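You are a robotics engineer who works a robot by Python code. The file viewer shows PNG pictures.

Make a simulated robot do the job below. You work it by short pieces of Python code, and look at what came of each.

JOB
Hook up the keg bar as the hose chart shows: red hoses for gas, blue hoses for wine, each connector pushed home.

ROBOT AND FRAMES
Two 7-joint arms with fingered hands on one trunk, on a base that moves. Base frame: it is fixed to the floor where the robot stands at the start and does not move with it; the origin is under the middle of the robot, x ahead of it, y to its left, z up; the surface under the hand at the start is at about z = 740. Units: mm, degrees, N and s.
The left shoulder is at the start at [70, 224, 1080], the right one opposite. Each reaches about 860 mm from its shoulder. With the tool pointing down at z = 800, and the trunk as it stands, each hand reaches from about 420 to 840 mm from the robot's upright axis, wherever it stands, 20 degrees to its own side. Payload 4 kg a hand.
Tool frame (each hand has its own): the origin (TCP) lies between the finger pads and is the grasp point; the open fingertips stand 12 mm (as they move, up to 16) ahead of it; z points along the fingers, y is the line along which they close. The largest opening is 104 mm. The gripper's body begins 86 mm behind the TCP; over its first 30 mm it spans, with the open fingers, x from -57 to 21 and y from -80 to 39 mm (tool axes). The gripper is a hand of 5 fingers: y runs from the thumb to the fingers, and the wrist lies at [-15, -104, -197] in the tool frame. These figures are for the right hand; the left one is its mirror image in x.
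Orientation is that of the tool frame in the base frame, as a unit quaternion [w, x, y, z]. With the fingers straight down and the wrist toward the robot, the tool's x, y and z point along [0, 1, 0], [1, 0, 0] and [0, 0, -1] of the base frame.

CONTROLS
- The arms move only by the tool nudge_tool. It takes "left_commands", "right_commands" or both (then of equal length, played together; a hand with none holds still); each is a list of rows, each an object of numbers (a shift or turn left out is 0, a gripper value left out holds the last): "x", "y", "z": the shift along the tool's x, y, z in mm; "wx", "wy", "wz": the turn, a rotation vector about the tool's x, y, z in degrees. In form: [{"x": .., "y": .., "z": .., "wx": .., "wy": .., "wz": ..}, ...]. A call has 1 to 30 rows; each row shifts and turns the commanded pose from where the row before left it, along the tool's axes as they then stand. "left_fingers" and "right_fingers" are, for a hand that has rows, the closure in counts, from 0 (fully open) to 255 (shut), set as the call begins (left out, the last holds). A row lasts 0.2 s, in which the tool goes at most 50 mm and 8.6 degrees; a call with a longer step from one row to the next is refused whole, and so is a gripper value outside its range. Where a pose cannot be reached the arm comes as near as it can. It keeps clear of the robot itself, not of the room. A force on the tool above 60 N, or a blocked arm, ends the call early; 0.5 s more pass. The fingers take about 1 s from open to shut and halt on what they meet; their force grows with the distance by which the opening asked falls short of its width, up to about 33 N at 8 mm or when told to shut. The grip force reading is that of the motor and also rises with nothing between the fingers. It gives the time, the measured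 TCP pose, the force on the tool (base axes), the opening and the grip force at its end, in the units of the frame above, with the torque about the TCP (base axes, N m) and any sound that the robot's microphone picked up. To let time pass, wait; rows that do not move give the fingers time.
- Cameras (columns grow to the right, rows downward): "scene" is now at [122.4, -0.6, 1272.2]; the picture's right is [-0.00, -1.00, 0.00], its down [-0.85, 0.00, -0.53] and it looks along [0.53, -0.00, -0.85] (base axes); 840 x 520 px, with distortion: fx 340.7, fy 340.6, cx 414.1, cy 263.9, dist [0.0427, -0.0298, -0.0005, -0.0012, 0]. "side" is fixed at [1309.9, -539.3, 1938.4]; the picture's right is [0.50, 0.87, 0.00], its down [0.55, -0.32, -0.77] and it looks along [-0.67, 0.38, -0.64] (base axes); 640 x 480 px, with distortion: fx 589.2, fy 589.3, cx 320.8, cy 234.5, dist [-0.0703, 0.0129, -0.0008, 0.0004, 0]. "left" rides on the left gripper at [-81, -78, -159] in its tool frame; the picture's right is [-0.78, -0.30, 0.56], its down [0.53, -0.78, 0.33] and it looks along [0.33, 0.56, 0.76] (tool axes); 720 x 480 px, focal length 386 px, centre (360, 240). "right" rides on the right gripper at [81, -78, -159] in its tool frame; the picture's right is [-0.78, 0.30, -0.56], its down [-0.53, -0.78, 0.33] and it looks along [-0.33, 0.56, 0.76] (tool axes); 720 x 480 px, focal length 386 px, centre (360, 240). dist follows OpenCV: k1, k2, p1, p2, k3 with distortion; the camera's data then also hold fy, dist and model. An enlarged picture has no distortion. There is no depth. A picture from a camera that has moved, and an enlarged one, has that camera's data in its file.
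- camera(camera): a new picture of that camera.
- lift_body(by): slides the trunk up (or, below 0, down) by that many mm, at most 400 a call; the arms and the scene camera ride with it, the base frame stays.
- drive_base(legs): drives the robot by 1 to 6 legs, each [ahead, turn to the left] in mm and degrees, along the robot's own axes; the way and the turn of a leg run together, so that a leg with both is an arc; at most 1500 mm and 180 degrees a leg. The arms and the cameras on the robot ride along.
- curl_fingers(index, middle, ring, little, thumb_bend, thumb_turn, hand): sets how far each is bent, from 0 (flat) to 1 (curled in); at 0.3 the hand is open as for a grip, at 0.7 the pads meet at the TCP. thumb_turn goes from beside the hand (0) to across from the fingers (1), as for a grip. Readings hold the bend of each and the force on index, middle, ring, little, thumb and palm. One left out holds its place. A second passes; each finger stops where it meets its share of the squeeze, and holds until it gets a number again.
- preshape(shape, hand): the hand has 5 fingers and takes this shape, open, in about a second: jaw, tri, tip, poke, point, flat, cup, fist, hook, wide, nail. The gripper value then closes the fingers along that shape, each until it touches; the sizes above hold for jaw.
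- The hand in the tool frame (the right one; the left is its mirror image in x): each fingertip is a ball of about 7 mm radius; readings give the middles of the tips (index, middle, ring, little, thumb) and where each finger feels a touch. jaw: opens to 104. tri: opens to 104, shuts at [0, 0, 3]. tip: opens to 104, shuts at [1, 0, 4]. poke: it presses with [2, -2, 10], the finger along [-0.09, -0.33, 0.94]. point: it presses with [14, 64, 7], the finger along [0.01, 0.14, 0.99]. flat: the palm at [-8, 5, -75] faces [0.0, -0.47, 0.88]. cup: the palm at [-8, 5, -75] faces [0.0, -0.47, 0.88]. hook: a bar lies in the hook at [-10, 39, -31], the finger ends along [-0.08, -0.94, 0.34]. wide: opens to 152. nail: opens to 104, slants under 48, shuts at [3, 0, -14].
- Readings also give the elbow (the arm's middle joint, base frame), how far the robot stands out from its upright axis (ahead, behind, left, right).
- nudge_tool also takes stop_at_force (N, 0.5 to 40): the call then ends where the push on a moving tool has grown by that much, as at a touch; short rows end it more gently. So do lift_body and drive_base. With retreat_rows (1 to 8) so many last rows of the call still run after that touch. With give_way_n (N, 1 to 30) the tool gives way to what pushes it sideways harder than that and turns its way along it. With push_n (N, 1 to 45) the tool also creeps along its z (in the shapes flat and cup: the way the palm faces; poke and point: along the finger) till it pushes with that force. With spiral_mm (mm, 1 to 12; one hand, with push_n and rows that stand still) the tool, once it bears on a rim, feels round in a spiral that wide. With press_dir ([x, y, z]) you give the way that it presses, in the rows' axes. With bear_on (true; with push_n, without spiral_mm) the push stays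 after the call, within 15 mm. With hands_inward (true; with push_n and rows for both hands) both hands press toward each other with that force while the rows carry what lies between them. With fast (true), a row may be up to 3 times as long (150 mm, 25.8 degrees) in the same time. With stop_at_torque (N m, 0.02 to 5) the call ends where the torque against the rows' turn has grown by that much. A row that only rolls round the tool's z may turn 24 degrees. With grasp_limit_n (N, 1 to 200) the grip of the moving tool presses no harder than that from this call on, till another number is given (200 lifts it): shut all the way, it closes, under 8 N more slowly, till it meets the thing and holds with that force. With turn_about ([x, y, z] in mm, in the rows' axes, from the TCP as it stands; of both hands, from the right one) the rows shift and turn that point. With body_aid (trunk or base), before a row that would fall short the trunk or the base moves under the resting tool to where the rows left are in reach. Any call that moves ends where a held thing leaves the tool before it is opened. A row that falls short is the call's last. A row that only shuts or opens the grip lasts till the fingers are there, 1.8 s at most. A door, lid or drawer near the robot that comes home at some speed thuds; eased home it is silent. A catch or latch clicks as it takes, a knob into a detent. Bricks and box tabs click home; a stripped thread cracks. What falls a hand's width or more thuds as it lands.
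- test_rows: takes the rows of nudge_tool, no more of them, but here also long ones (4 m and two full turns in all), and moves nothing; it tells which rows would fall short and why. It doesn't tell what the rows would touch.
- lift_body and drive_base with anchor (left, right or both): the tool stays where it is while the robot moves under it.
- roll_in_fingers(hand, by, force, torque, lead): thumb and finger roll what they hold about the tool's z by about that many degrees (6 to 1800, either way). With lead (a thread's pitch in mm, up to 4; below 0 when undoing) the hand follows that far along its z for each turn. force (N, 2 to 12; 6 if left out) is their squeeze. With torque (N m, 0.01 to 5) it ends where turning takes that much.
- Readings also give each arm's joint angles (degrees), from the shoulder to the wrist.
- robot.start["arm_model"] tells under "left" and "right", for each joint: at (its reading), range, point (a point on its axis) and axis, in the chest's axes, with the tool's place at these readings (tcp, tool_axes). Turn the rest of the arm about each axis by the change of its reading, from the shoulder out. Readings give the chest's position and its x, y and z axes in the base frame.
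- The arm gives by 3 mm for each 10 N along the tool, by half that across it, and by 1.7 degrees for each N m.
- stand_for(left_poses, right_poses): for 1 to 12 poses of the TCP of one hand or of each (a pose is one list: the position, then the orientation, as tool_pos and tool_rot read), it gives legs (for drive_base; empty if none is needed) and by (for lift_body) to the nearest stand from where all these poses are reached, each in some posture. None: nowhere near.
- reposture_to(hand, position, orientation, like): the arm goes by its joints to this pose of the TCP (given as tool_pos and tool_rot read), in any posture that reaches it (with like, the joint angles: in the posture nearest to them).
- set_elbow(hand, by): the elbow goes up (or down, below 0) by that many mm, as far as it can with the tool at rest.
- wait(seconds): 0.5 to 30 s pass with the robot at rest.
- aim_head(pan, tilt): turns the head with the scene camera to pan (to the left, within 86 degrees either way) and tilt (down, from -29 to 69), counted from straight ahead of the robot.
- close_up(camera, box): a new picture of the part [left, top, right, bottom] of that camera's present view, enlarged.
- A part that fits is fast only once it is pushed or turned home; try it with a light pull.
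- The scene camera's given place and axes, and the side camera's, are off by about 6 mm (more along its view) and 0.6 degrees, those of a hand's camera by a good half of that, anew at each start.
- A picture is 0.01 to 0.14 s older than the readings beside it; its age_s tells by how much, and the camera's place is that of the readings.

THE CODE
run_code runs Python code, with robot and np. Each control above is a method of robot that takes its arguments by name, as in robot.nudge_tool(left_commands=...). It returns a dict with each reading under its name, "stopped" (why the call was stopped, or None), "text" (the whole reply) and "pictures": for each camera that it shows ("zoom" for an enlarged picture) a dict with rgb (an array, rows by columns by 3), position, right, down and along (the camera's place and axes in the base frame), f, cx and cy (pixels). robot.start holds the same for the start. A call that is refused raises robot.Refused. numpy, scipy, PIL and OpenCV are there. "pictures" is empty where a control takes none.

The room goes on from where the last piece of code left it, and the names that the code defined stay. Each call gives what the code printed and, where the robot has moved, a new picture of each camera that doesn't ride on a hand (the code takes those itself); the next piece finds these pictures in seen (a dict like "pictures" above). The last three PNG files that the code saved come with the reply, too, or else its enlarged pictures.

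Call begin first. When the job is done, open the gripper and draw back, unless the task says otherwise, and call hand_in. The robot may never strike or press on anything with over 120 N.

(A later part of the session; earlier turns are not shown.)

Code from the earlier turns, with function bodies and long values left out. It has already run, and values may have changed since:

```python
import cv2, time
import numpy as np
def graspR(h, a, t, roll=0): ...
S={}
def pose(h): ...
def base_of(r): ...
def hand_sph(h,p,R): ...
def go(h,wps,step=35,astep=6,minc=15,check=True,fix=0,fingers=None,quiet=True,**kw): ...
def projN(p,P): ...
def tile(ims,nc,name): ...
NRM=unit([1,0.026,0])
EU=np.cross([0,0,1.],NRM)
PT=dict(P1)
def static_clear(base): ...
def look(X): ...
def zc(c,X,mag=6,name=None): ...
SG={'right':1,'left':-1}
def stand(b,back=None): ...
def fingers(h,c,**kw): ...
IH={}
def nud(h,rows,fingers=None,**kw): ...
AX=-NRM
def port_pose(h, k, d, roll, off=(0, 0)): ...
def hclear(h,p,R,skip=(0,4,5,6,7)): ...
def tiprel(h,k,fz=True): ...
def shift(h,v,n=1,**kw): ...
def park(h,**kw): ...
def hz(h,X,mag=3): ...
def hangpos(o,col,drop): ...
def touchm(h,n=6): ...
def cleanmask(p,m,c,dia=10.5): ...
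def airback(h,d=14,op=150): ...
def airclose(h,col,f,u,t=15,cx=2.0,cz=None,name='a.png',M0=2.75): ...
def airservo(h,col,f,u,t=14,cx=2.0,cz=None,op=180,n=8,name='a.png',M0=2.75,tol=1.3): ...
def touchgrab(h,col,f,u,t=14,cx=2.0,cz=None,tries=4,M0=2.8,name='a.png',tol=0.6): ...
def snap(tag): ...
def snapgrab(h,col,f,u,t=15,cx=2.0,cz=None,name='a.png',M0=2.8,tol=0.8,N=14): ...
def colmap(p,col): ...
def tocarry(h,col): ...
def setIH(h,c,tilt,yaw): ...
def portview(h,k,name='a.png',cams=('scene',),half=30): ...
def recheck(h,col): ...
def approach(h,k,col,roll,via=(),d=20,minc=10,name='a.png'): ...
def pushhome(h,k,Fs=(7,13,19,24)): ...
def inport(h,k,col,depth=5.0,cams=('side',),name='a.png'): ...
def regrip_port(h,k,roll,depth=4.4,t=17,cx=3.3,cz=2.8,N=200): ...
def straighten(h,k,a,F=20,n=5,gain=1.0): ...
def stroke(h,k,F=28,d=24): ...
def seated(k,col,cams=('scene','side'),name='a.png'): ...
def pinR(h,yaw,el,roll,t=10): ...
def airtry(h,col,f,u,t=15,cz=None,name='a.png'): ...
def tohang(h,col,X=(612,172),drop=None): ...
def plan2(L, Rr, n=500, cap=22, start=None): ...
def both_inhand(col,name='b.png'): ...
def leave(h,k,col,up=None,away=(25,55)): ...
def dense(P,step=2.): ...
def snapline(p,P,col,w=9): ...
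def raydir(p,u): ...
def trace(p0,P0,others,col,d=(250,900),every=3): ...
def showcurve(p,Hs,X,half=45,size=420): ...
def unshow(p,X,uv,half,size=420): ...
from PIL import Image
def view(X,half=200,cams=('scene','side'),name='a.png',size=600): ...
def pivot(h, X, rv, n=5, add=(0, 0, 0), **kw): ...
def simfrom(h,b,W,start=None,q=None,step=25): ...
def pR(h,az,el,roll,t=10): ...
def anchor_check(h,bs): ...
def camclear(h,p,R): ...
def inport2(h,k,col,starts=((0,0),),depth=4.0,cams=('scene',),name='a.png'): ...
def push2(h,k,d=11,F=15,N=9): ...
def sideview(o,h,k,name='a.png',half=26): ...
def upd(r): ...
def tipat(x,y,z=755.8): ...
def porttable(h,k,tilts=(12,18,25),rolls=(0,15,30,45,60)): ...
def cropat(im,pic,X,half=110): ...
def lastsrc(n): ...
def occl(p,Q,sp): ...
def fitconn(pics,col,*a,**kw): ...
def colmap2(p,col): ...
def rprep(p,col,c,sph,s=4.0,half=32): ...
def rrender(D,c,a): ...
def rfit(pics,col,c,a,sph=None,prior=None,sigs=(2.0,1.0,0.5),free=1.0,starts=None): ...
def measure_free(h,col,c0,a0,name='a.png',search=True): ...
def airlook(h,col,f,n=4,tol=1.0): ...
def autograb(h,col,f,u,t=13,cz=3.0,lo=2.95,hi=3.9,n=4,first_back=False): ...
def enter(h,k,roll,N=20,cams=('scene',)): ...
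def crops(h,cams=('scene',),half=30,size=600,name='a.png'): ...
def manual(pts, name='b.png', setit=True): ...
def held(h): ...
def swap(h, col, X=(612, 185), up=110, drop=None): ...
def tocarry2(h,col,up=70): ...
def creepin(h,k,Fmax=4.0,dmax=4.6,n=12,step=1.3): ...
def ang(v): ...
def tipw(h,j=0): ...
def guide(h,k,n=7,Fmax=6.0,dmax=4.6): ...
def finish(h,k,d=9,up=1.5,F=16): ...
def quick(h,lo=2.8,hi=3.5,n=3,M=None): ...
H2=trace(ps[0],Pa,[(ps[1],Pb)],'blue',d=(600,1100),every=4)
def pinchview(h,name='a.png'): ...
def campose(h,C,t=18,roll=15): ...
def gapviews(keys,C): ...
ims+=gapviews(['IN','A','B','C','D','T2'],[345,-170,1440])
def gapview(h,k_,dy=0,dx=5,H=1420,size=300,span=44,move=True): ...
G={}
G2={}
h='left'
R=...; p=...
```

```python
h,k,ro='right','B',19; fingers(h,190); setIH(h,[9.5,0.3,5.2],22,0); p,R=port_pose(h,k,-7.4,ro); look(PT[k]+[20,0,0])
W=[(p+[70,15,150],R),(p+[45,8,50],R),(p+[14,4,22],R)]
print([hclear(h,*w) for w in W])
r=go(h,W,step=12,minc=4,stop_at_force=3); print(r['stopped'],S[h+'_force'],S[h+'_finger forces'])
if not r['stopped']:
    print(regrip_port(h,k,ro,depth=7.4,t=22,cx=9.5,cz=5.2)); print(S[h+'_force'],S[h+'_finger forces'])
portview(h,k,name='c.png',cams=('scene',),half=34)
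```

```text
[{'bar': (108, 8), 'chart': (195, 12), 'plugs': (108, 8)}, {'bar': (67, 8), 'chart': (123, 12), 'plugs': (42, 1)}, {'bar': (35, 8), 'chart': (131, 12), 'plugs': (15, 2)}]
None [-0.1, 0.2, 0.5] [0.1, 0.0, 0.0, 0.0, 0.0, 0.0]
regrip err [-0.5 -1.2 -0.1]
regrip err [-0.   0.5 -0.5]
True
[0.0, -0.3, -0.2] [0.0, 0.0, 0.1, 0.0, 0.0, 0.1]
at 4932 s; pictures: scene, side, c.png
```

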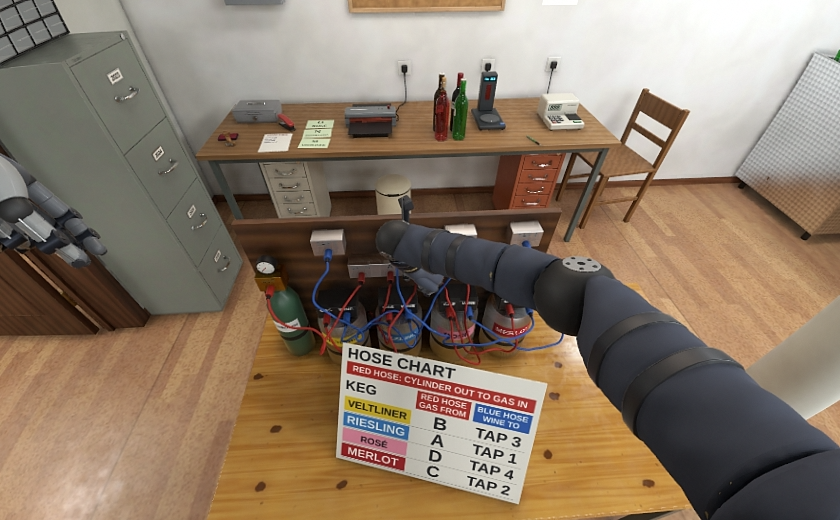

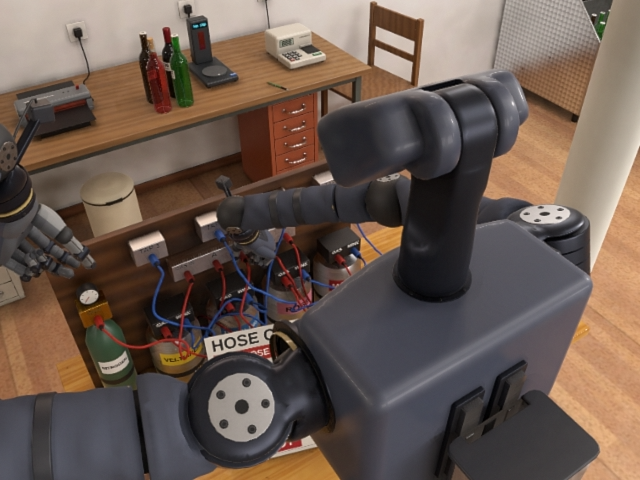

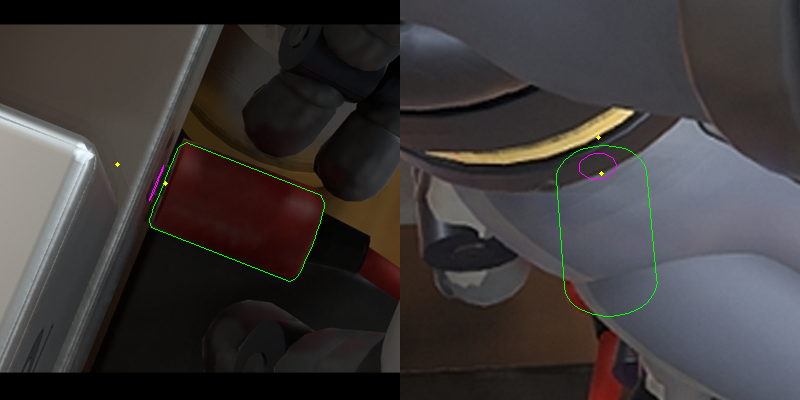

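```python
r=nud(h,[{}]*7,255,grasp_limit_n=9); print(r.get('heard')); touchm(h,1); e0,_=tiprel(h,k); print(e0,S[h+'_force'])
r=shift(h,AX*8-EU*e0[1]*0.5,n=4,stop_at_force=12); print(r['stopped'],r.get('heard'),tiprel(h,k)[0],S[h+'_force'],S[h+'_finger forces'])
im=gapview(h,k,move=False,size=400); tile([im],1,'a.png')
```

```text
None
   touch z [4.7 3.  2.6] M 3.43 dz [ 1.1 -1.1 -0.2] dx [0.5 2.8 0.4] x [ 9.4 -6.1  0.2] y [ 7.1  6.3 -6.9] gap 10.5 F [4.1, 2.3, 4.8]
[-7.49  0.81 -0.66] [1.1, 0.6, 0.0]
None None [-8.74  0.81  0.18] [9.7, 2.8, 0.2] [6.2, 7.9, 0.1, 0.0, 6.9, 0.0]
at 4936 s; pictures: scene, side, a.png
```

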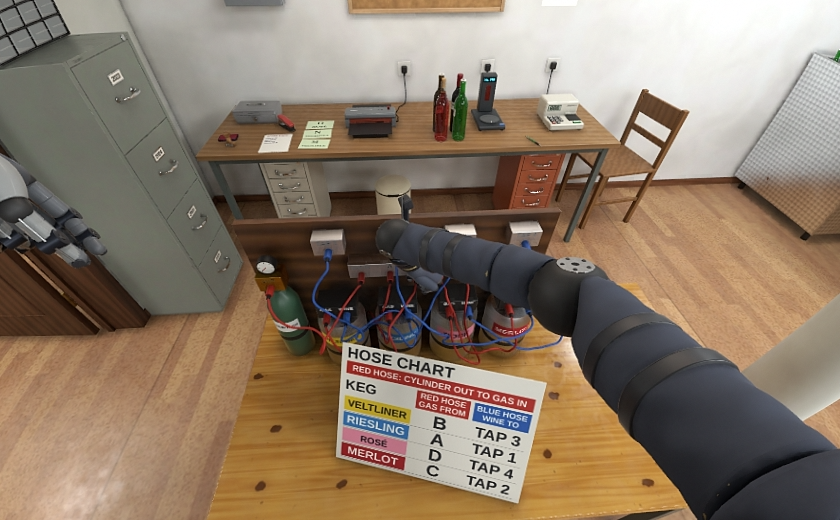

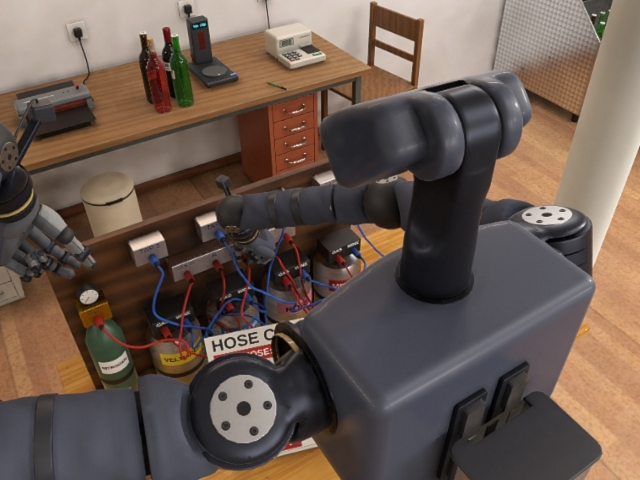

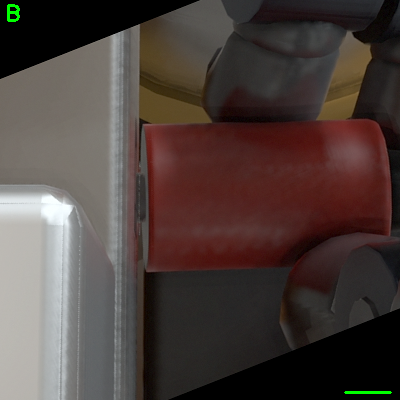

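```python
r=shift(h,AX*3+EU*1.0,n=2); print(r.get('heard'),tiprel(h,k)[0],S[h+'_force'],S[h+'_finger forces'])
i1=gapview(h,k,move=False,size=400)
r=shift(h,NRM*7,n=3); print(r.get('heard'),tiprel(h,k)[0],S[h+'_force'])
nud(h,[{}]*4,190); print(S[h+'_force'],S[h+'_finger forces'])
i2=gapview(h,k,move=False,size=400); p,R=pose(h)
r=go(h,[(p+[14,4,22],R),(p+[45,8,50],R),(p+[70,15,150],R)],step=10,minc=2,stop_at_force=3); print(r['stopped']); IH.pop(h,None)
i3=gapview(h,k,dy=20,H=1400,size=400); tile([i1,i2,i3],3,'a.png')
```

```text
None [-10.6    1.73  -0.95] [16.4, 3.6, 0.3] [6.5, 11.1, 0.1, 0.0, 7.5, 0.0]
None [-9.34  0.91 -0.6 ] [2.0, 1.2, 0.6]
[0.1, -0.4, -0.7] [0.0, 0.0, 0.0, 0.0, 0.1, 0.0]
sim right {'err': 12.4, 'jm': 3, 'q': array([  40.,  -20.,  -14.,   84.,  -34., -112.,  106.]), 'bar': (10, 4), 'chart': (125, 12), 'pillar': (630, 33), 'plugs': (4, 4), 'table': (284, 5), 'other': (280, 23)}
Traceback (most recent call last):
  File "code582", line 6, in <module>
    r=go(h,[(p+[14,4,22],R),(p+[45,8,50],R),(p+[70,15,150],R)],step=10,minc=2,stop_at_force=3); print(r['stopped']); IH.pop(h,None)
Exception: path not clear
at 4939 s; pictures: scene, side, 7384_zoom.png, 7389_zoom.png
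```

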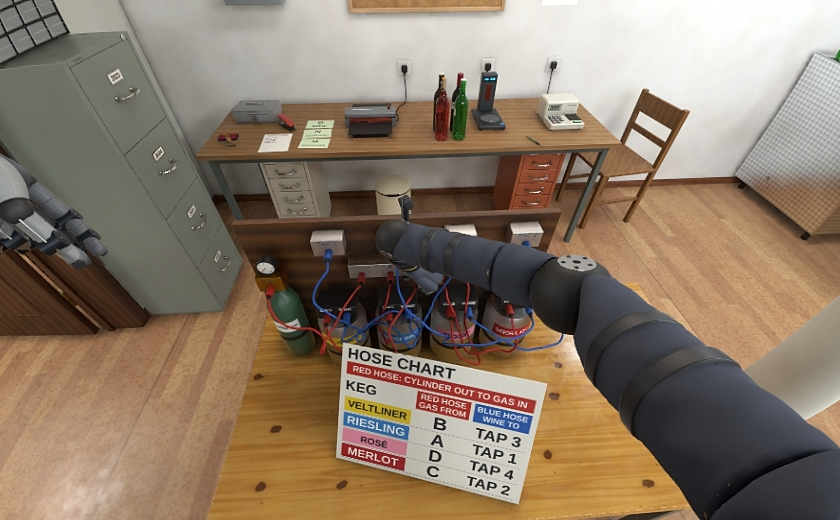

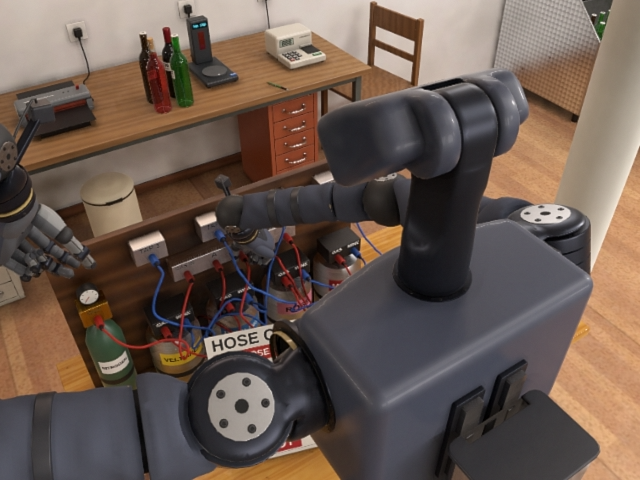

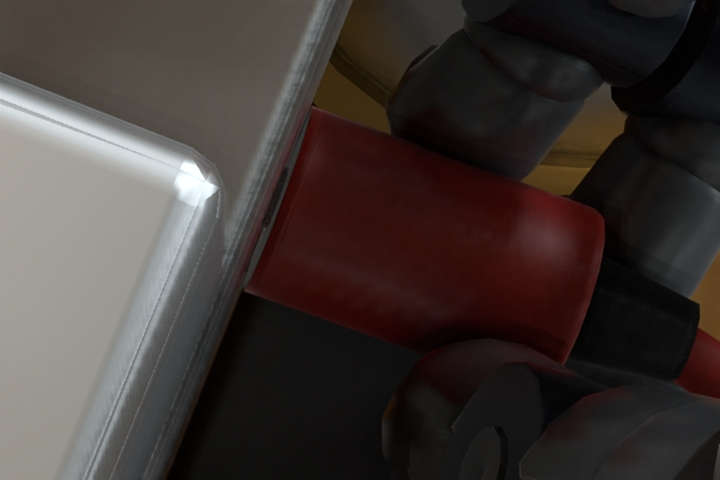

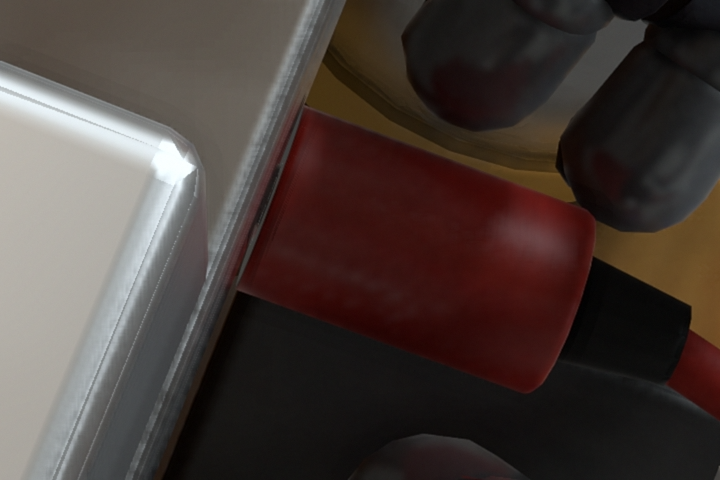

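```python
p,R=pose(h); print(S['right_joint angles'])
r=go(h,[(p+[14,4,22],R),(p+[45,8,50],R)],step=10,minc=2,stop_at_force=3); print(r['stopped'],S['right_joint angles']); IH.pop(h,None)
R2=graspR(h,AX,10,SG[h]*22)
r=go(h,[(p+[70,25,110],R2),(p+[75,40,190],R2)],step=12,minc=8,stop_at_force=3); print(r['stopped'],S['right_joint angles'])
i3=gapview(h,k,dy=20,H=1400,size=400); i4=gapview(h,'C',dy=-10,H=1400,size=400); i5=gapview(h,'T3',dy=0,H=1400,size=400); i6=gapview(h,'T2',dy=0,H=1400,size=400); tile([i3,i4,i5,i6],4,'a.png')
```

```text
[71.1, 1.5, -93.0, 47.2, 51.7, -79.1, 155.0]
None [75.4, 11.2, -92.6, 70.7, 53.5, -89.5, 164.3]
None [86.6, 19.7, -81.8, 80.3, 70.4, -105.3, 152.9]
at 4963 s; pictures: scene, side, a.png
```

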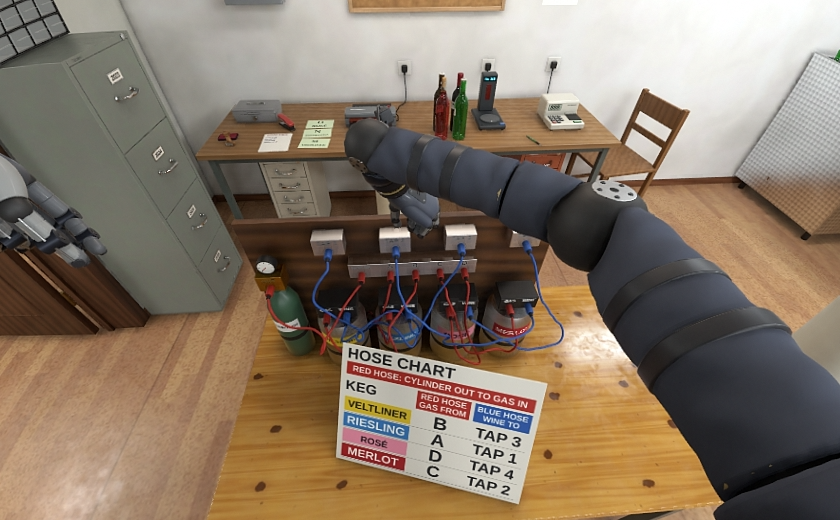

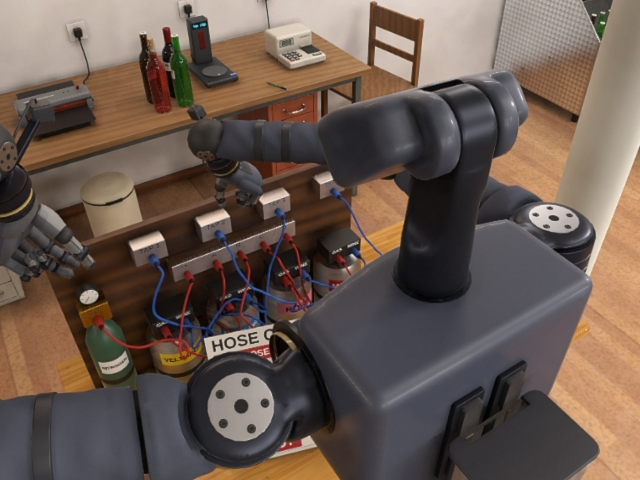

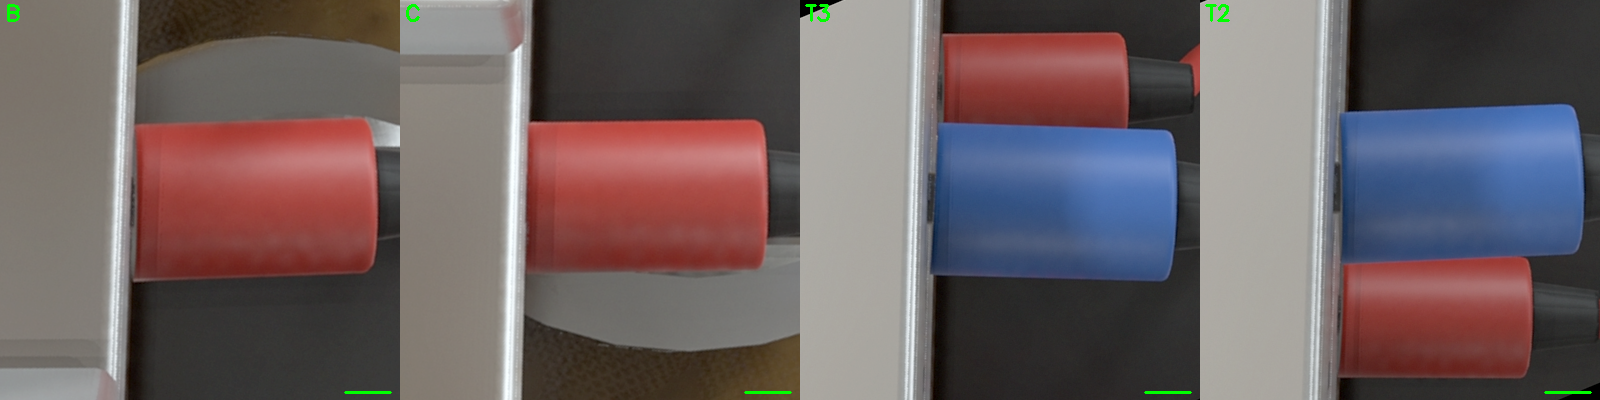

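```python
go('right',[park('right',lat=260,ahead=430,dz=-80)],minc=15)
r=upd(robot.drive_base(legs=[[-170,0]])); print(r['stopped'],S['robot x, y, heading'])
fingers('left',0); fingers('right',0)
stand((1230,60,190,1430)); look([480,-220,930]); upd(robot.wait(seconds=3))
print(static_clear(base_of(S)),S['left_finger_gap'],S['right_finger_gap'],S['left_force'],S['right_force'])
q=zc('side',[470,-220,930],mag=1.5); im=np.asarray(q['rgb']).astype(np.uint8).copy()
for c_ in [(508,-365,1007),(611,41,1005),(654,-402,748),(756,7,740)]: cv2.circle(im,tuple(int(v) for v in projN(q,np.array(c_,float))),4,(0,255,0),1)
Image.fromarray(im).save('a.png')
qs=zc('scene',[420,-230,980],mag=2.3); Image.fromarray(np.asarray(qs['rgb']).astype(np.uint8)).save('b.png')
```

```text
None [1202.8, -225.3, -177.9]
drive clear [(324, False), (279, True)] end 324
base [1227.9, 61.5, -168.0]
{'bar': 456, 'chart': 395, 'pillar': 312, 'plugs': 457, 'table': 588} 97.4 97.1 [0.4, -1.2, -0.4] [-0.6, 0.0, -1.1]
at 4993 s; pictures: scene, side, a.png, b.png
```

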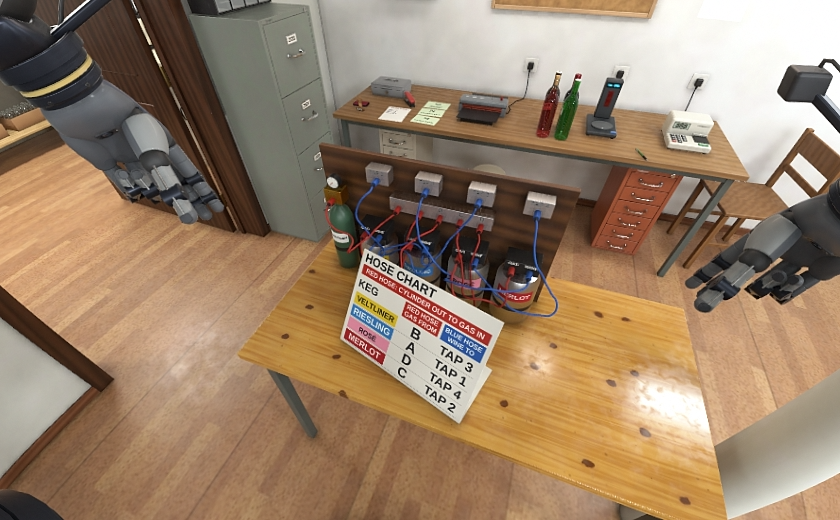

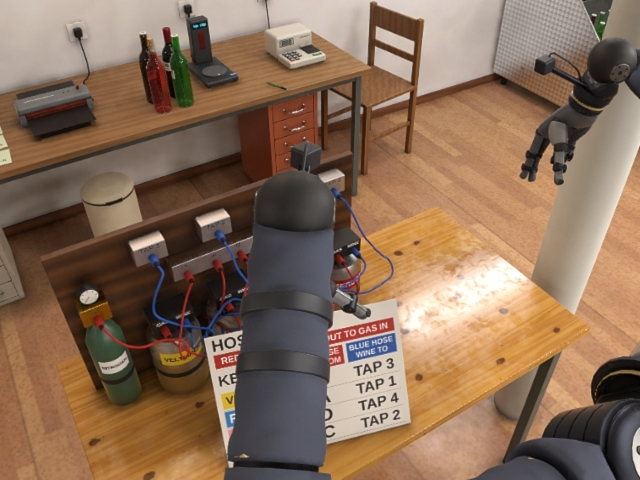

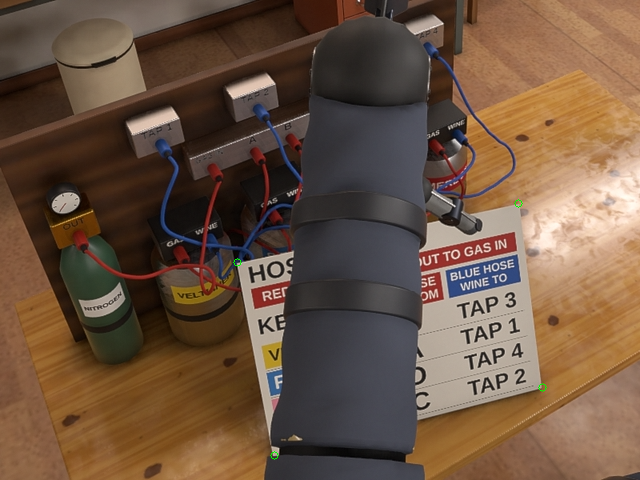

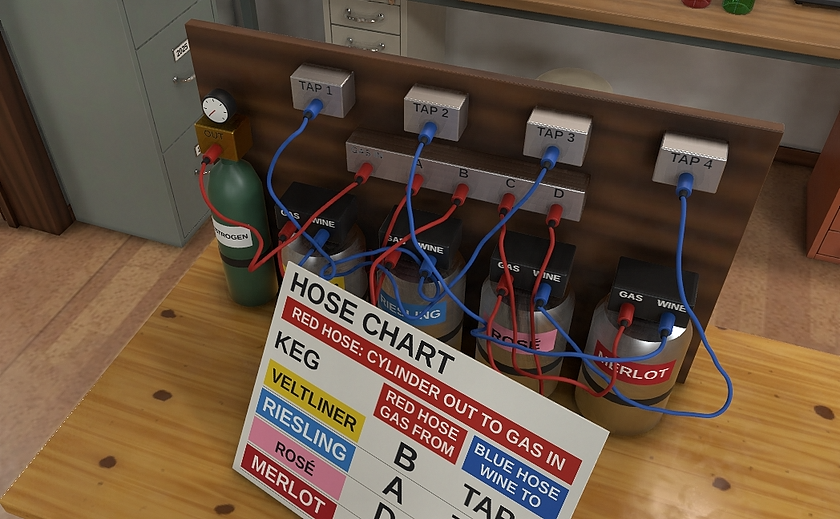

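Request:
hand_in()

```text
Handed in.
```

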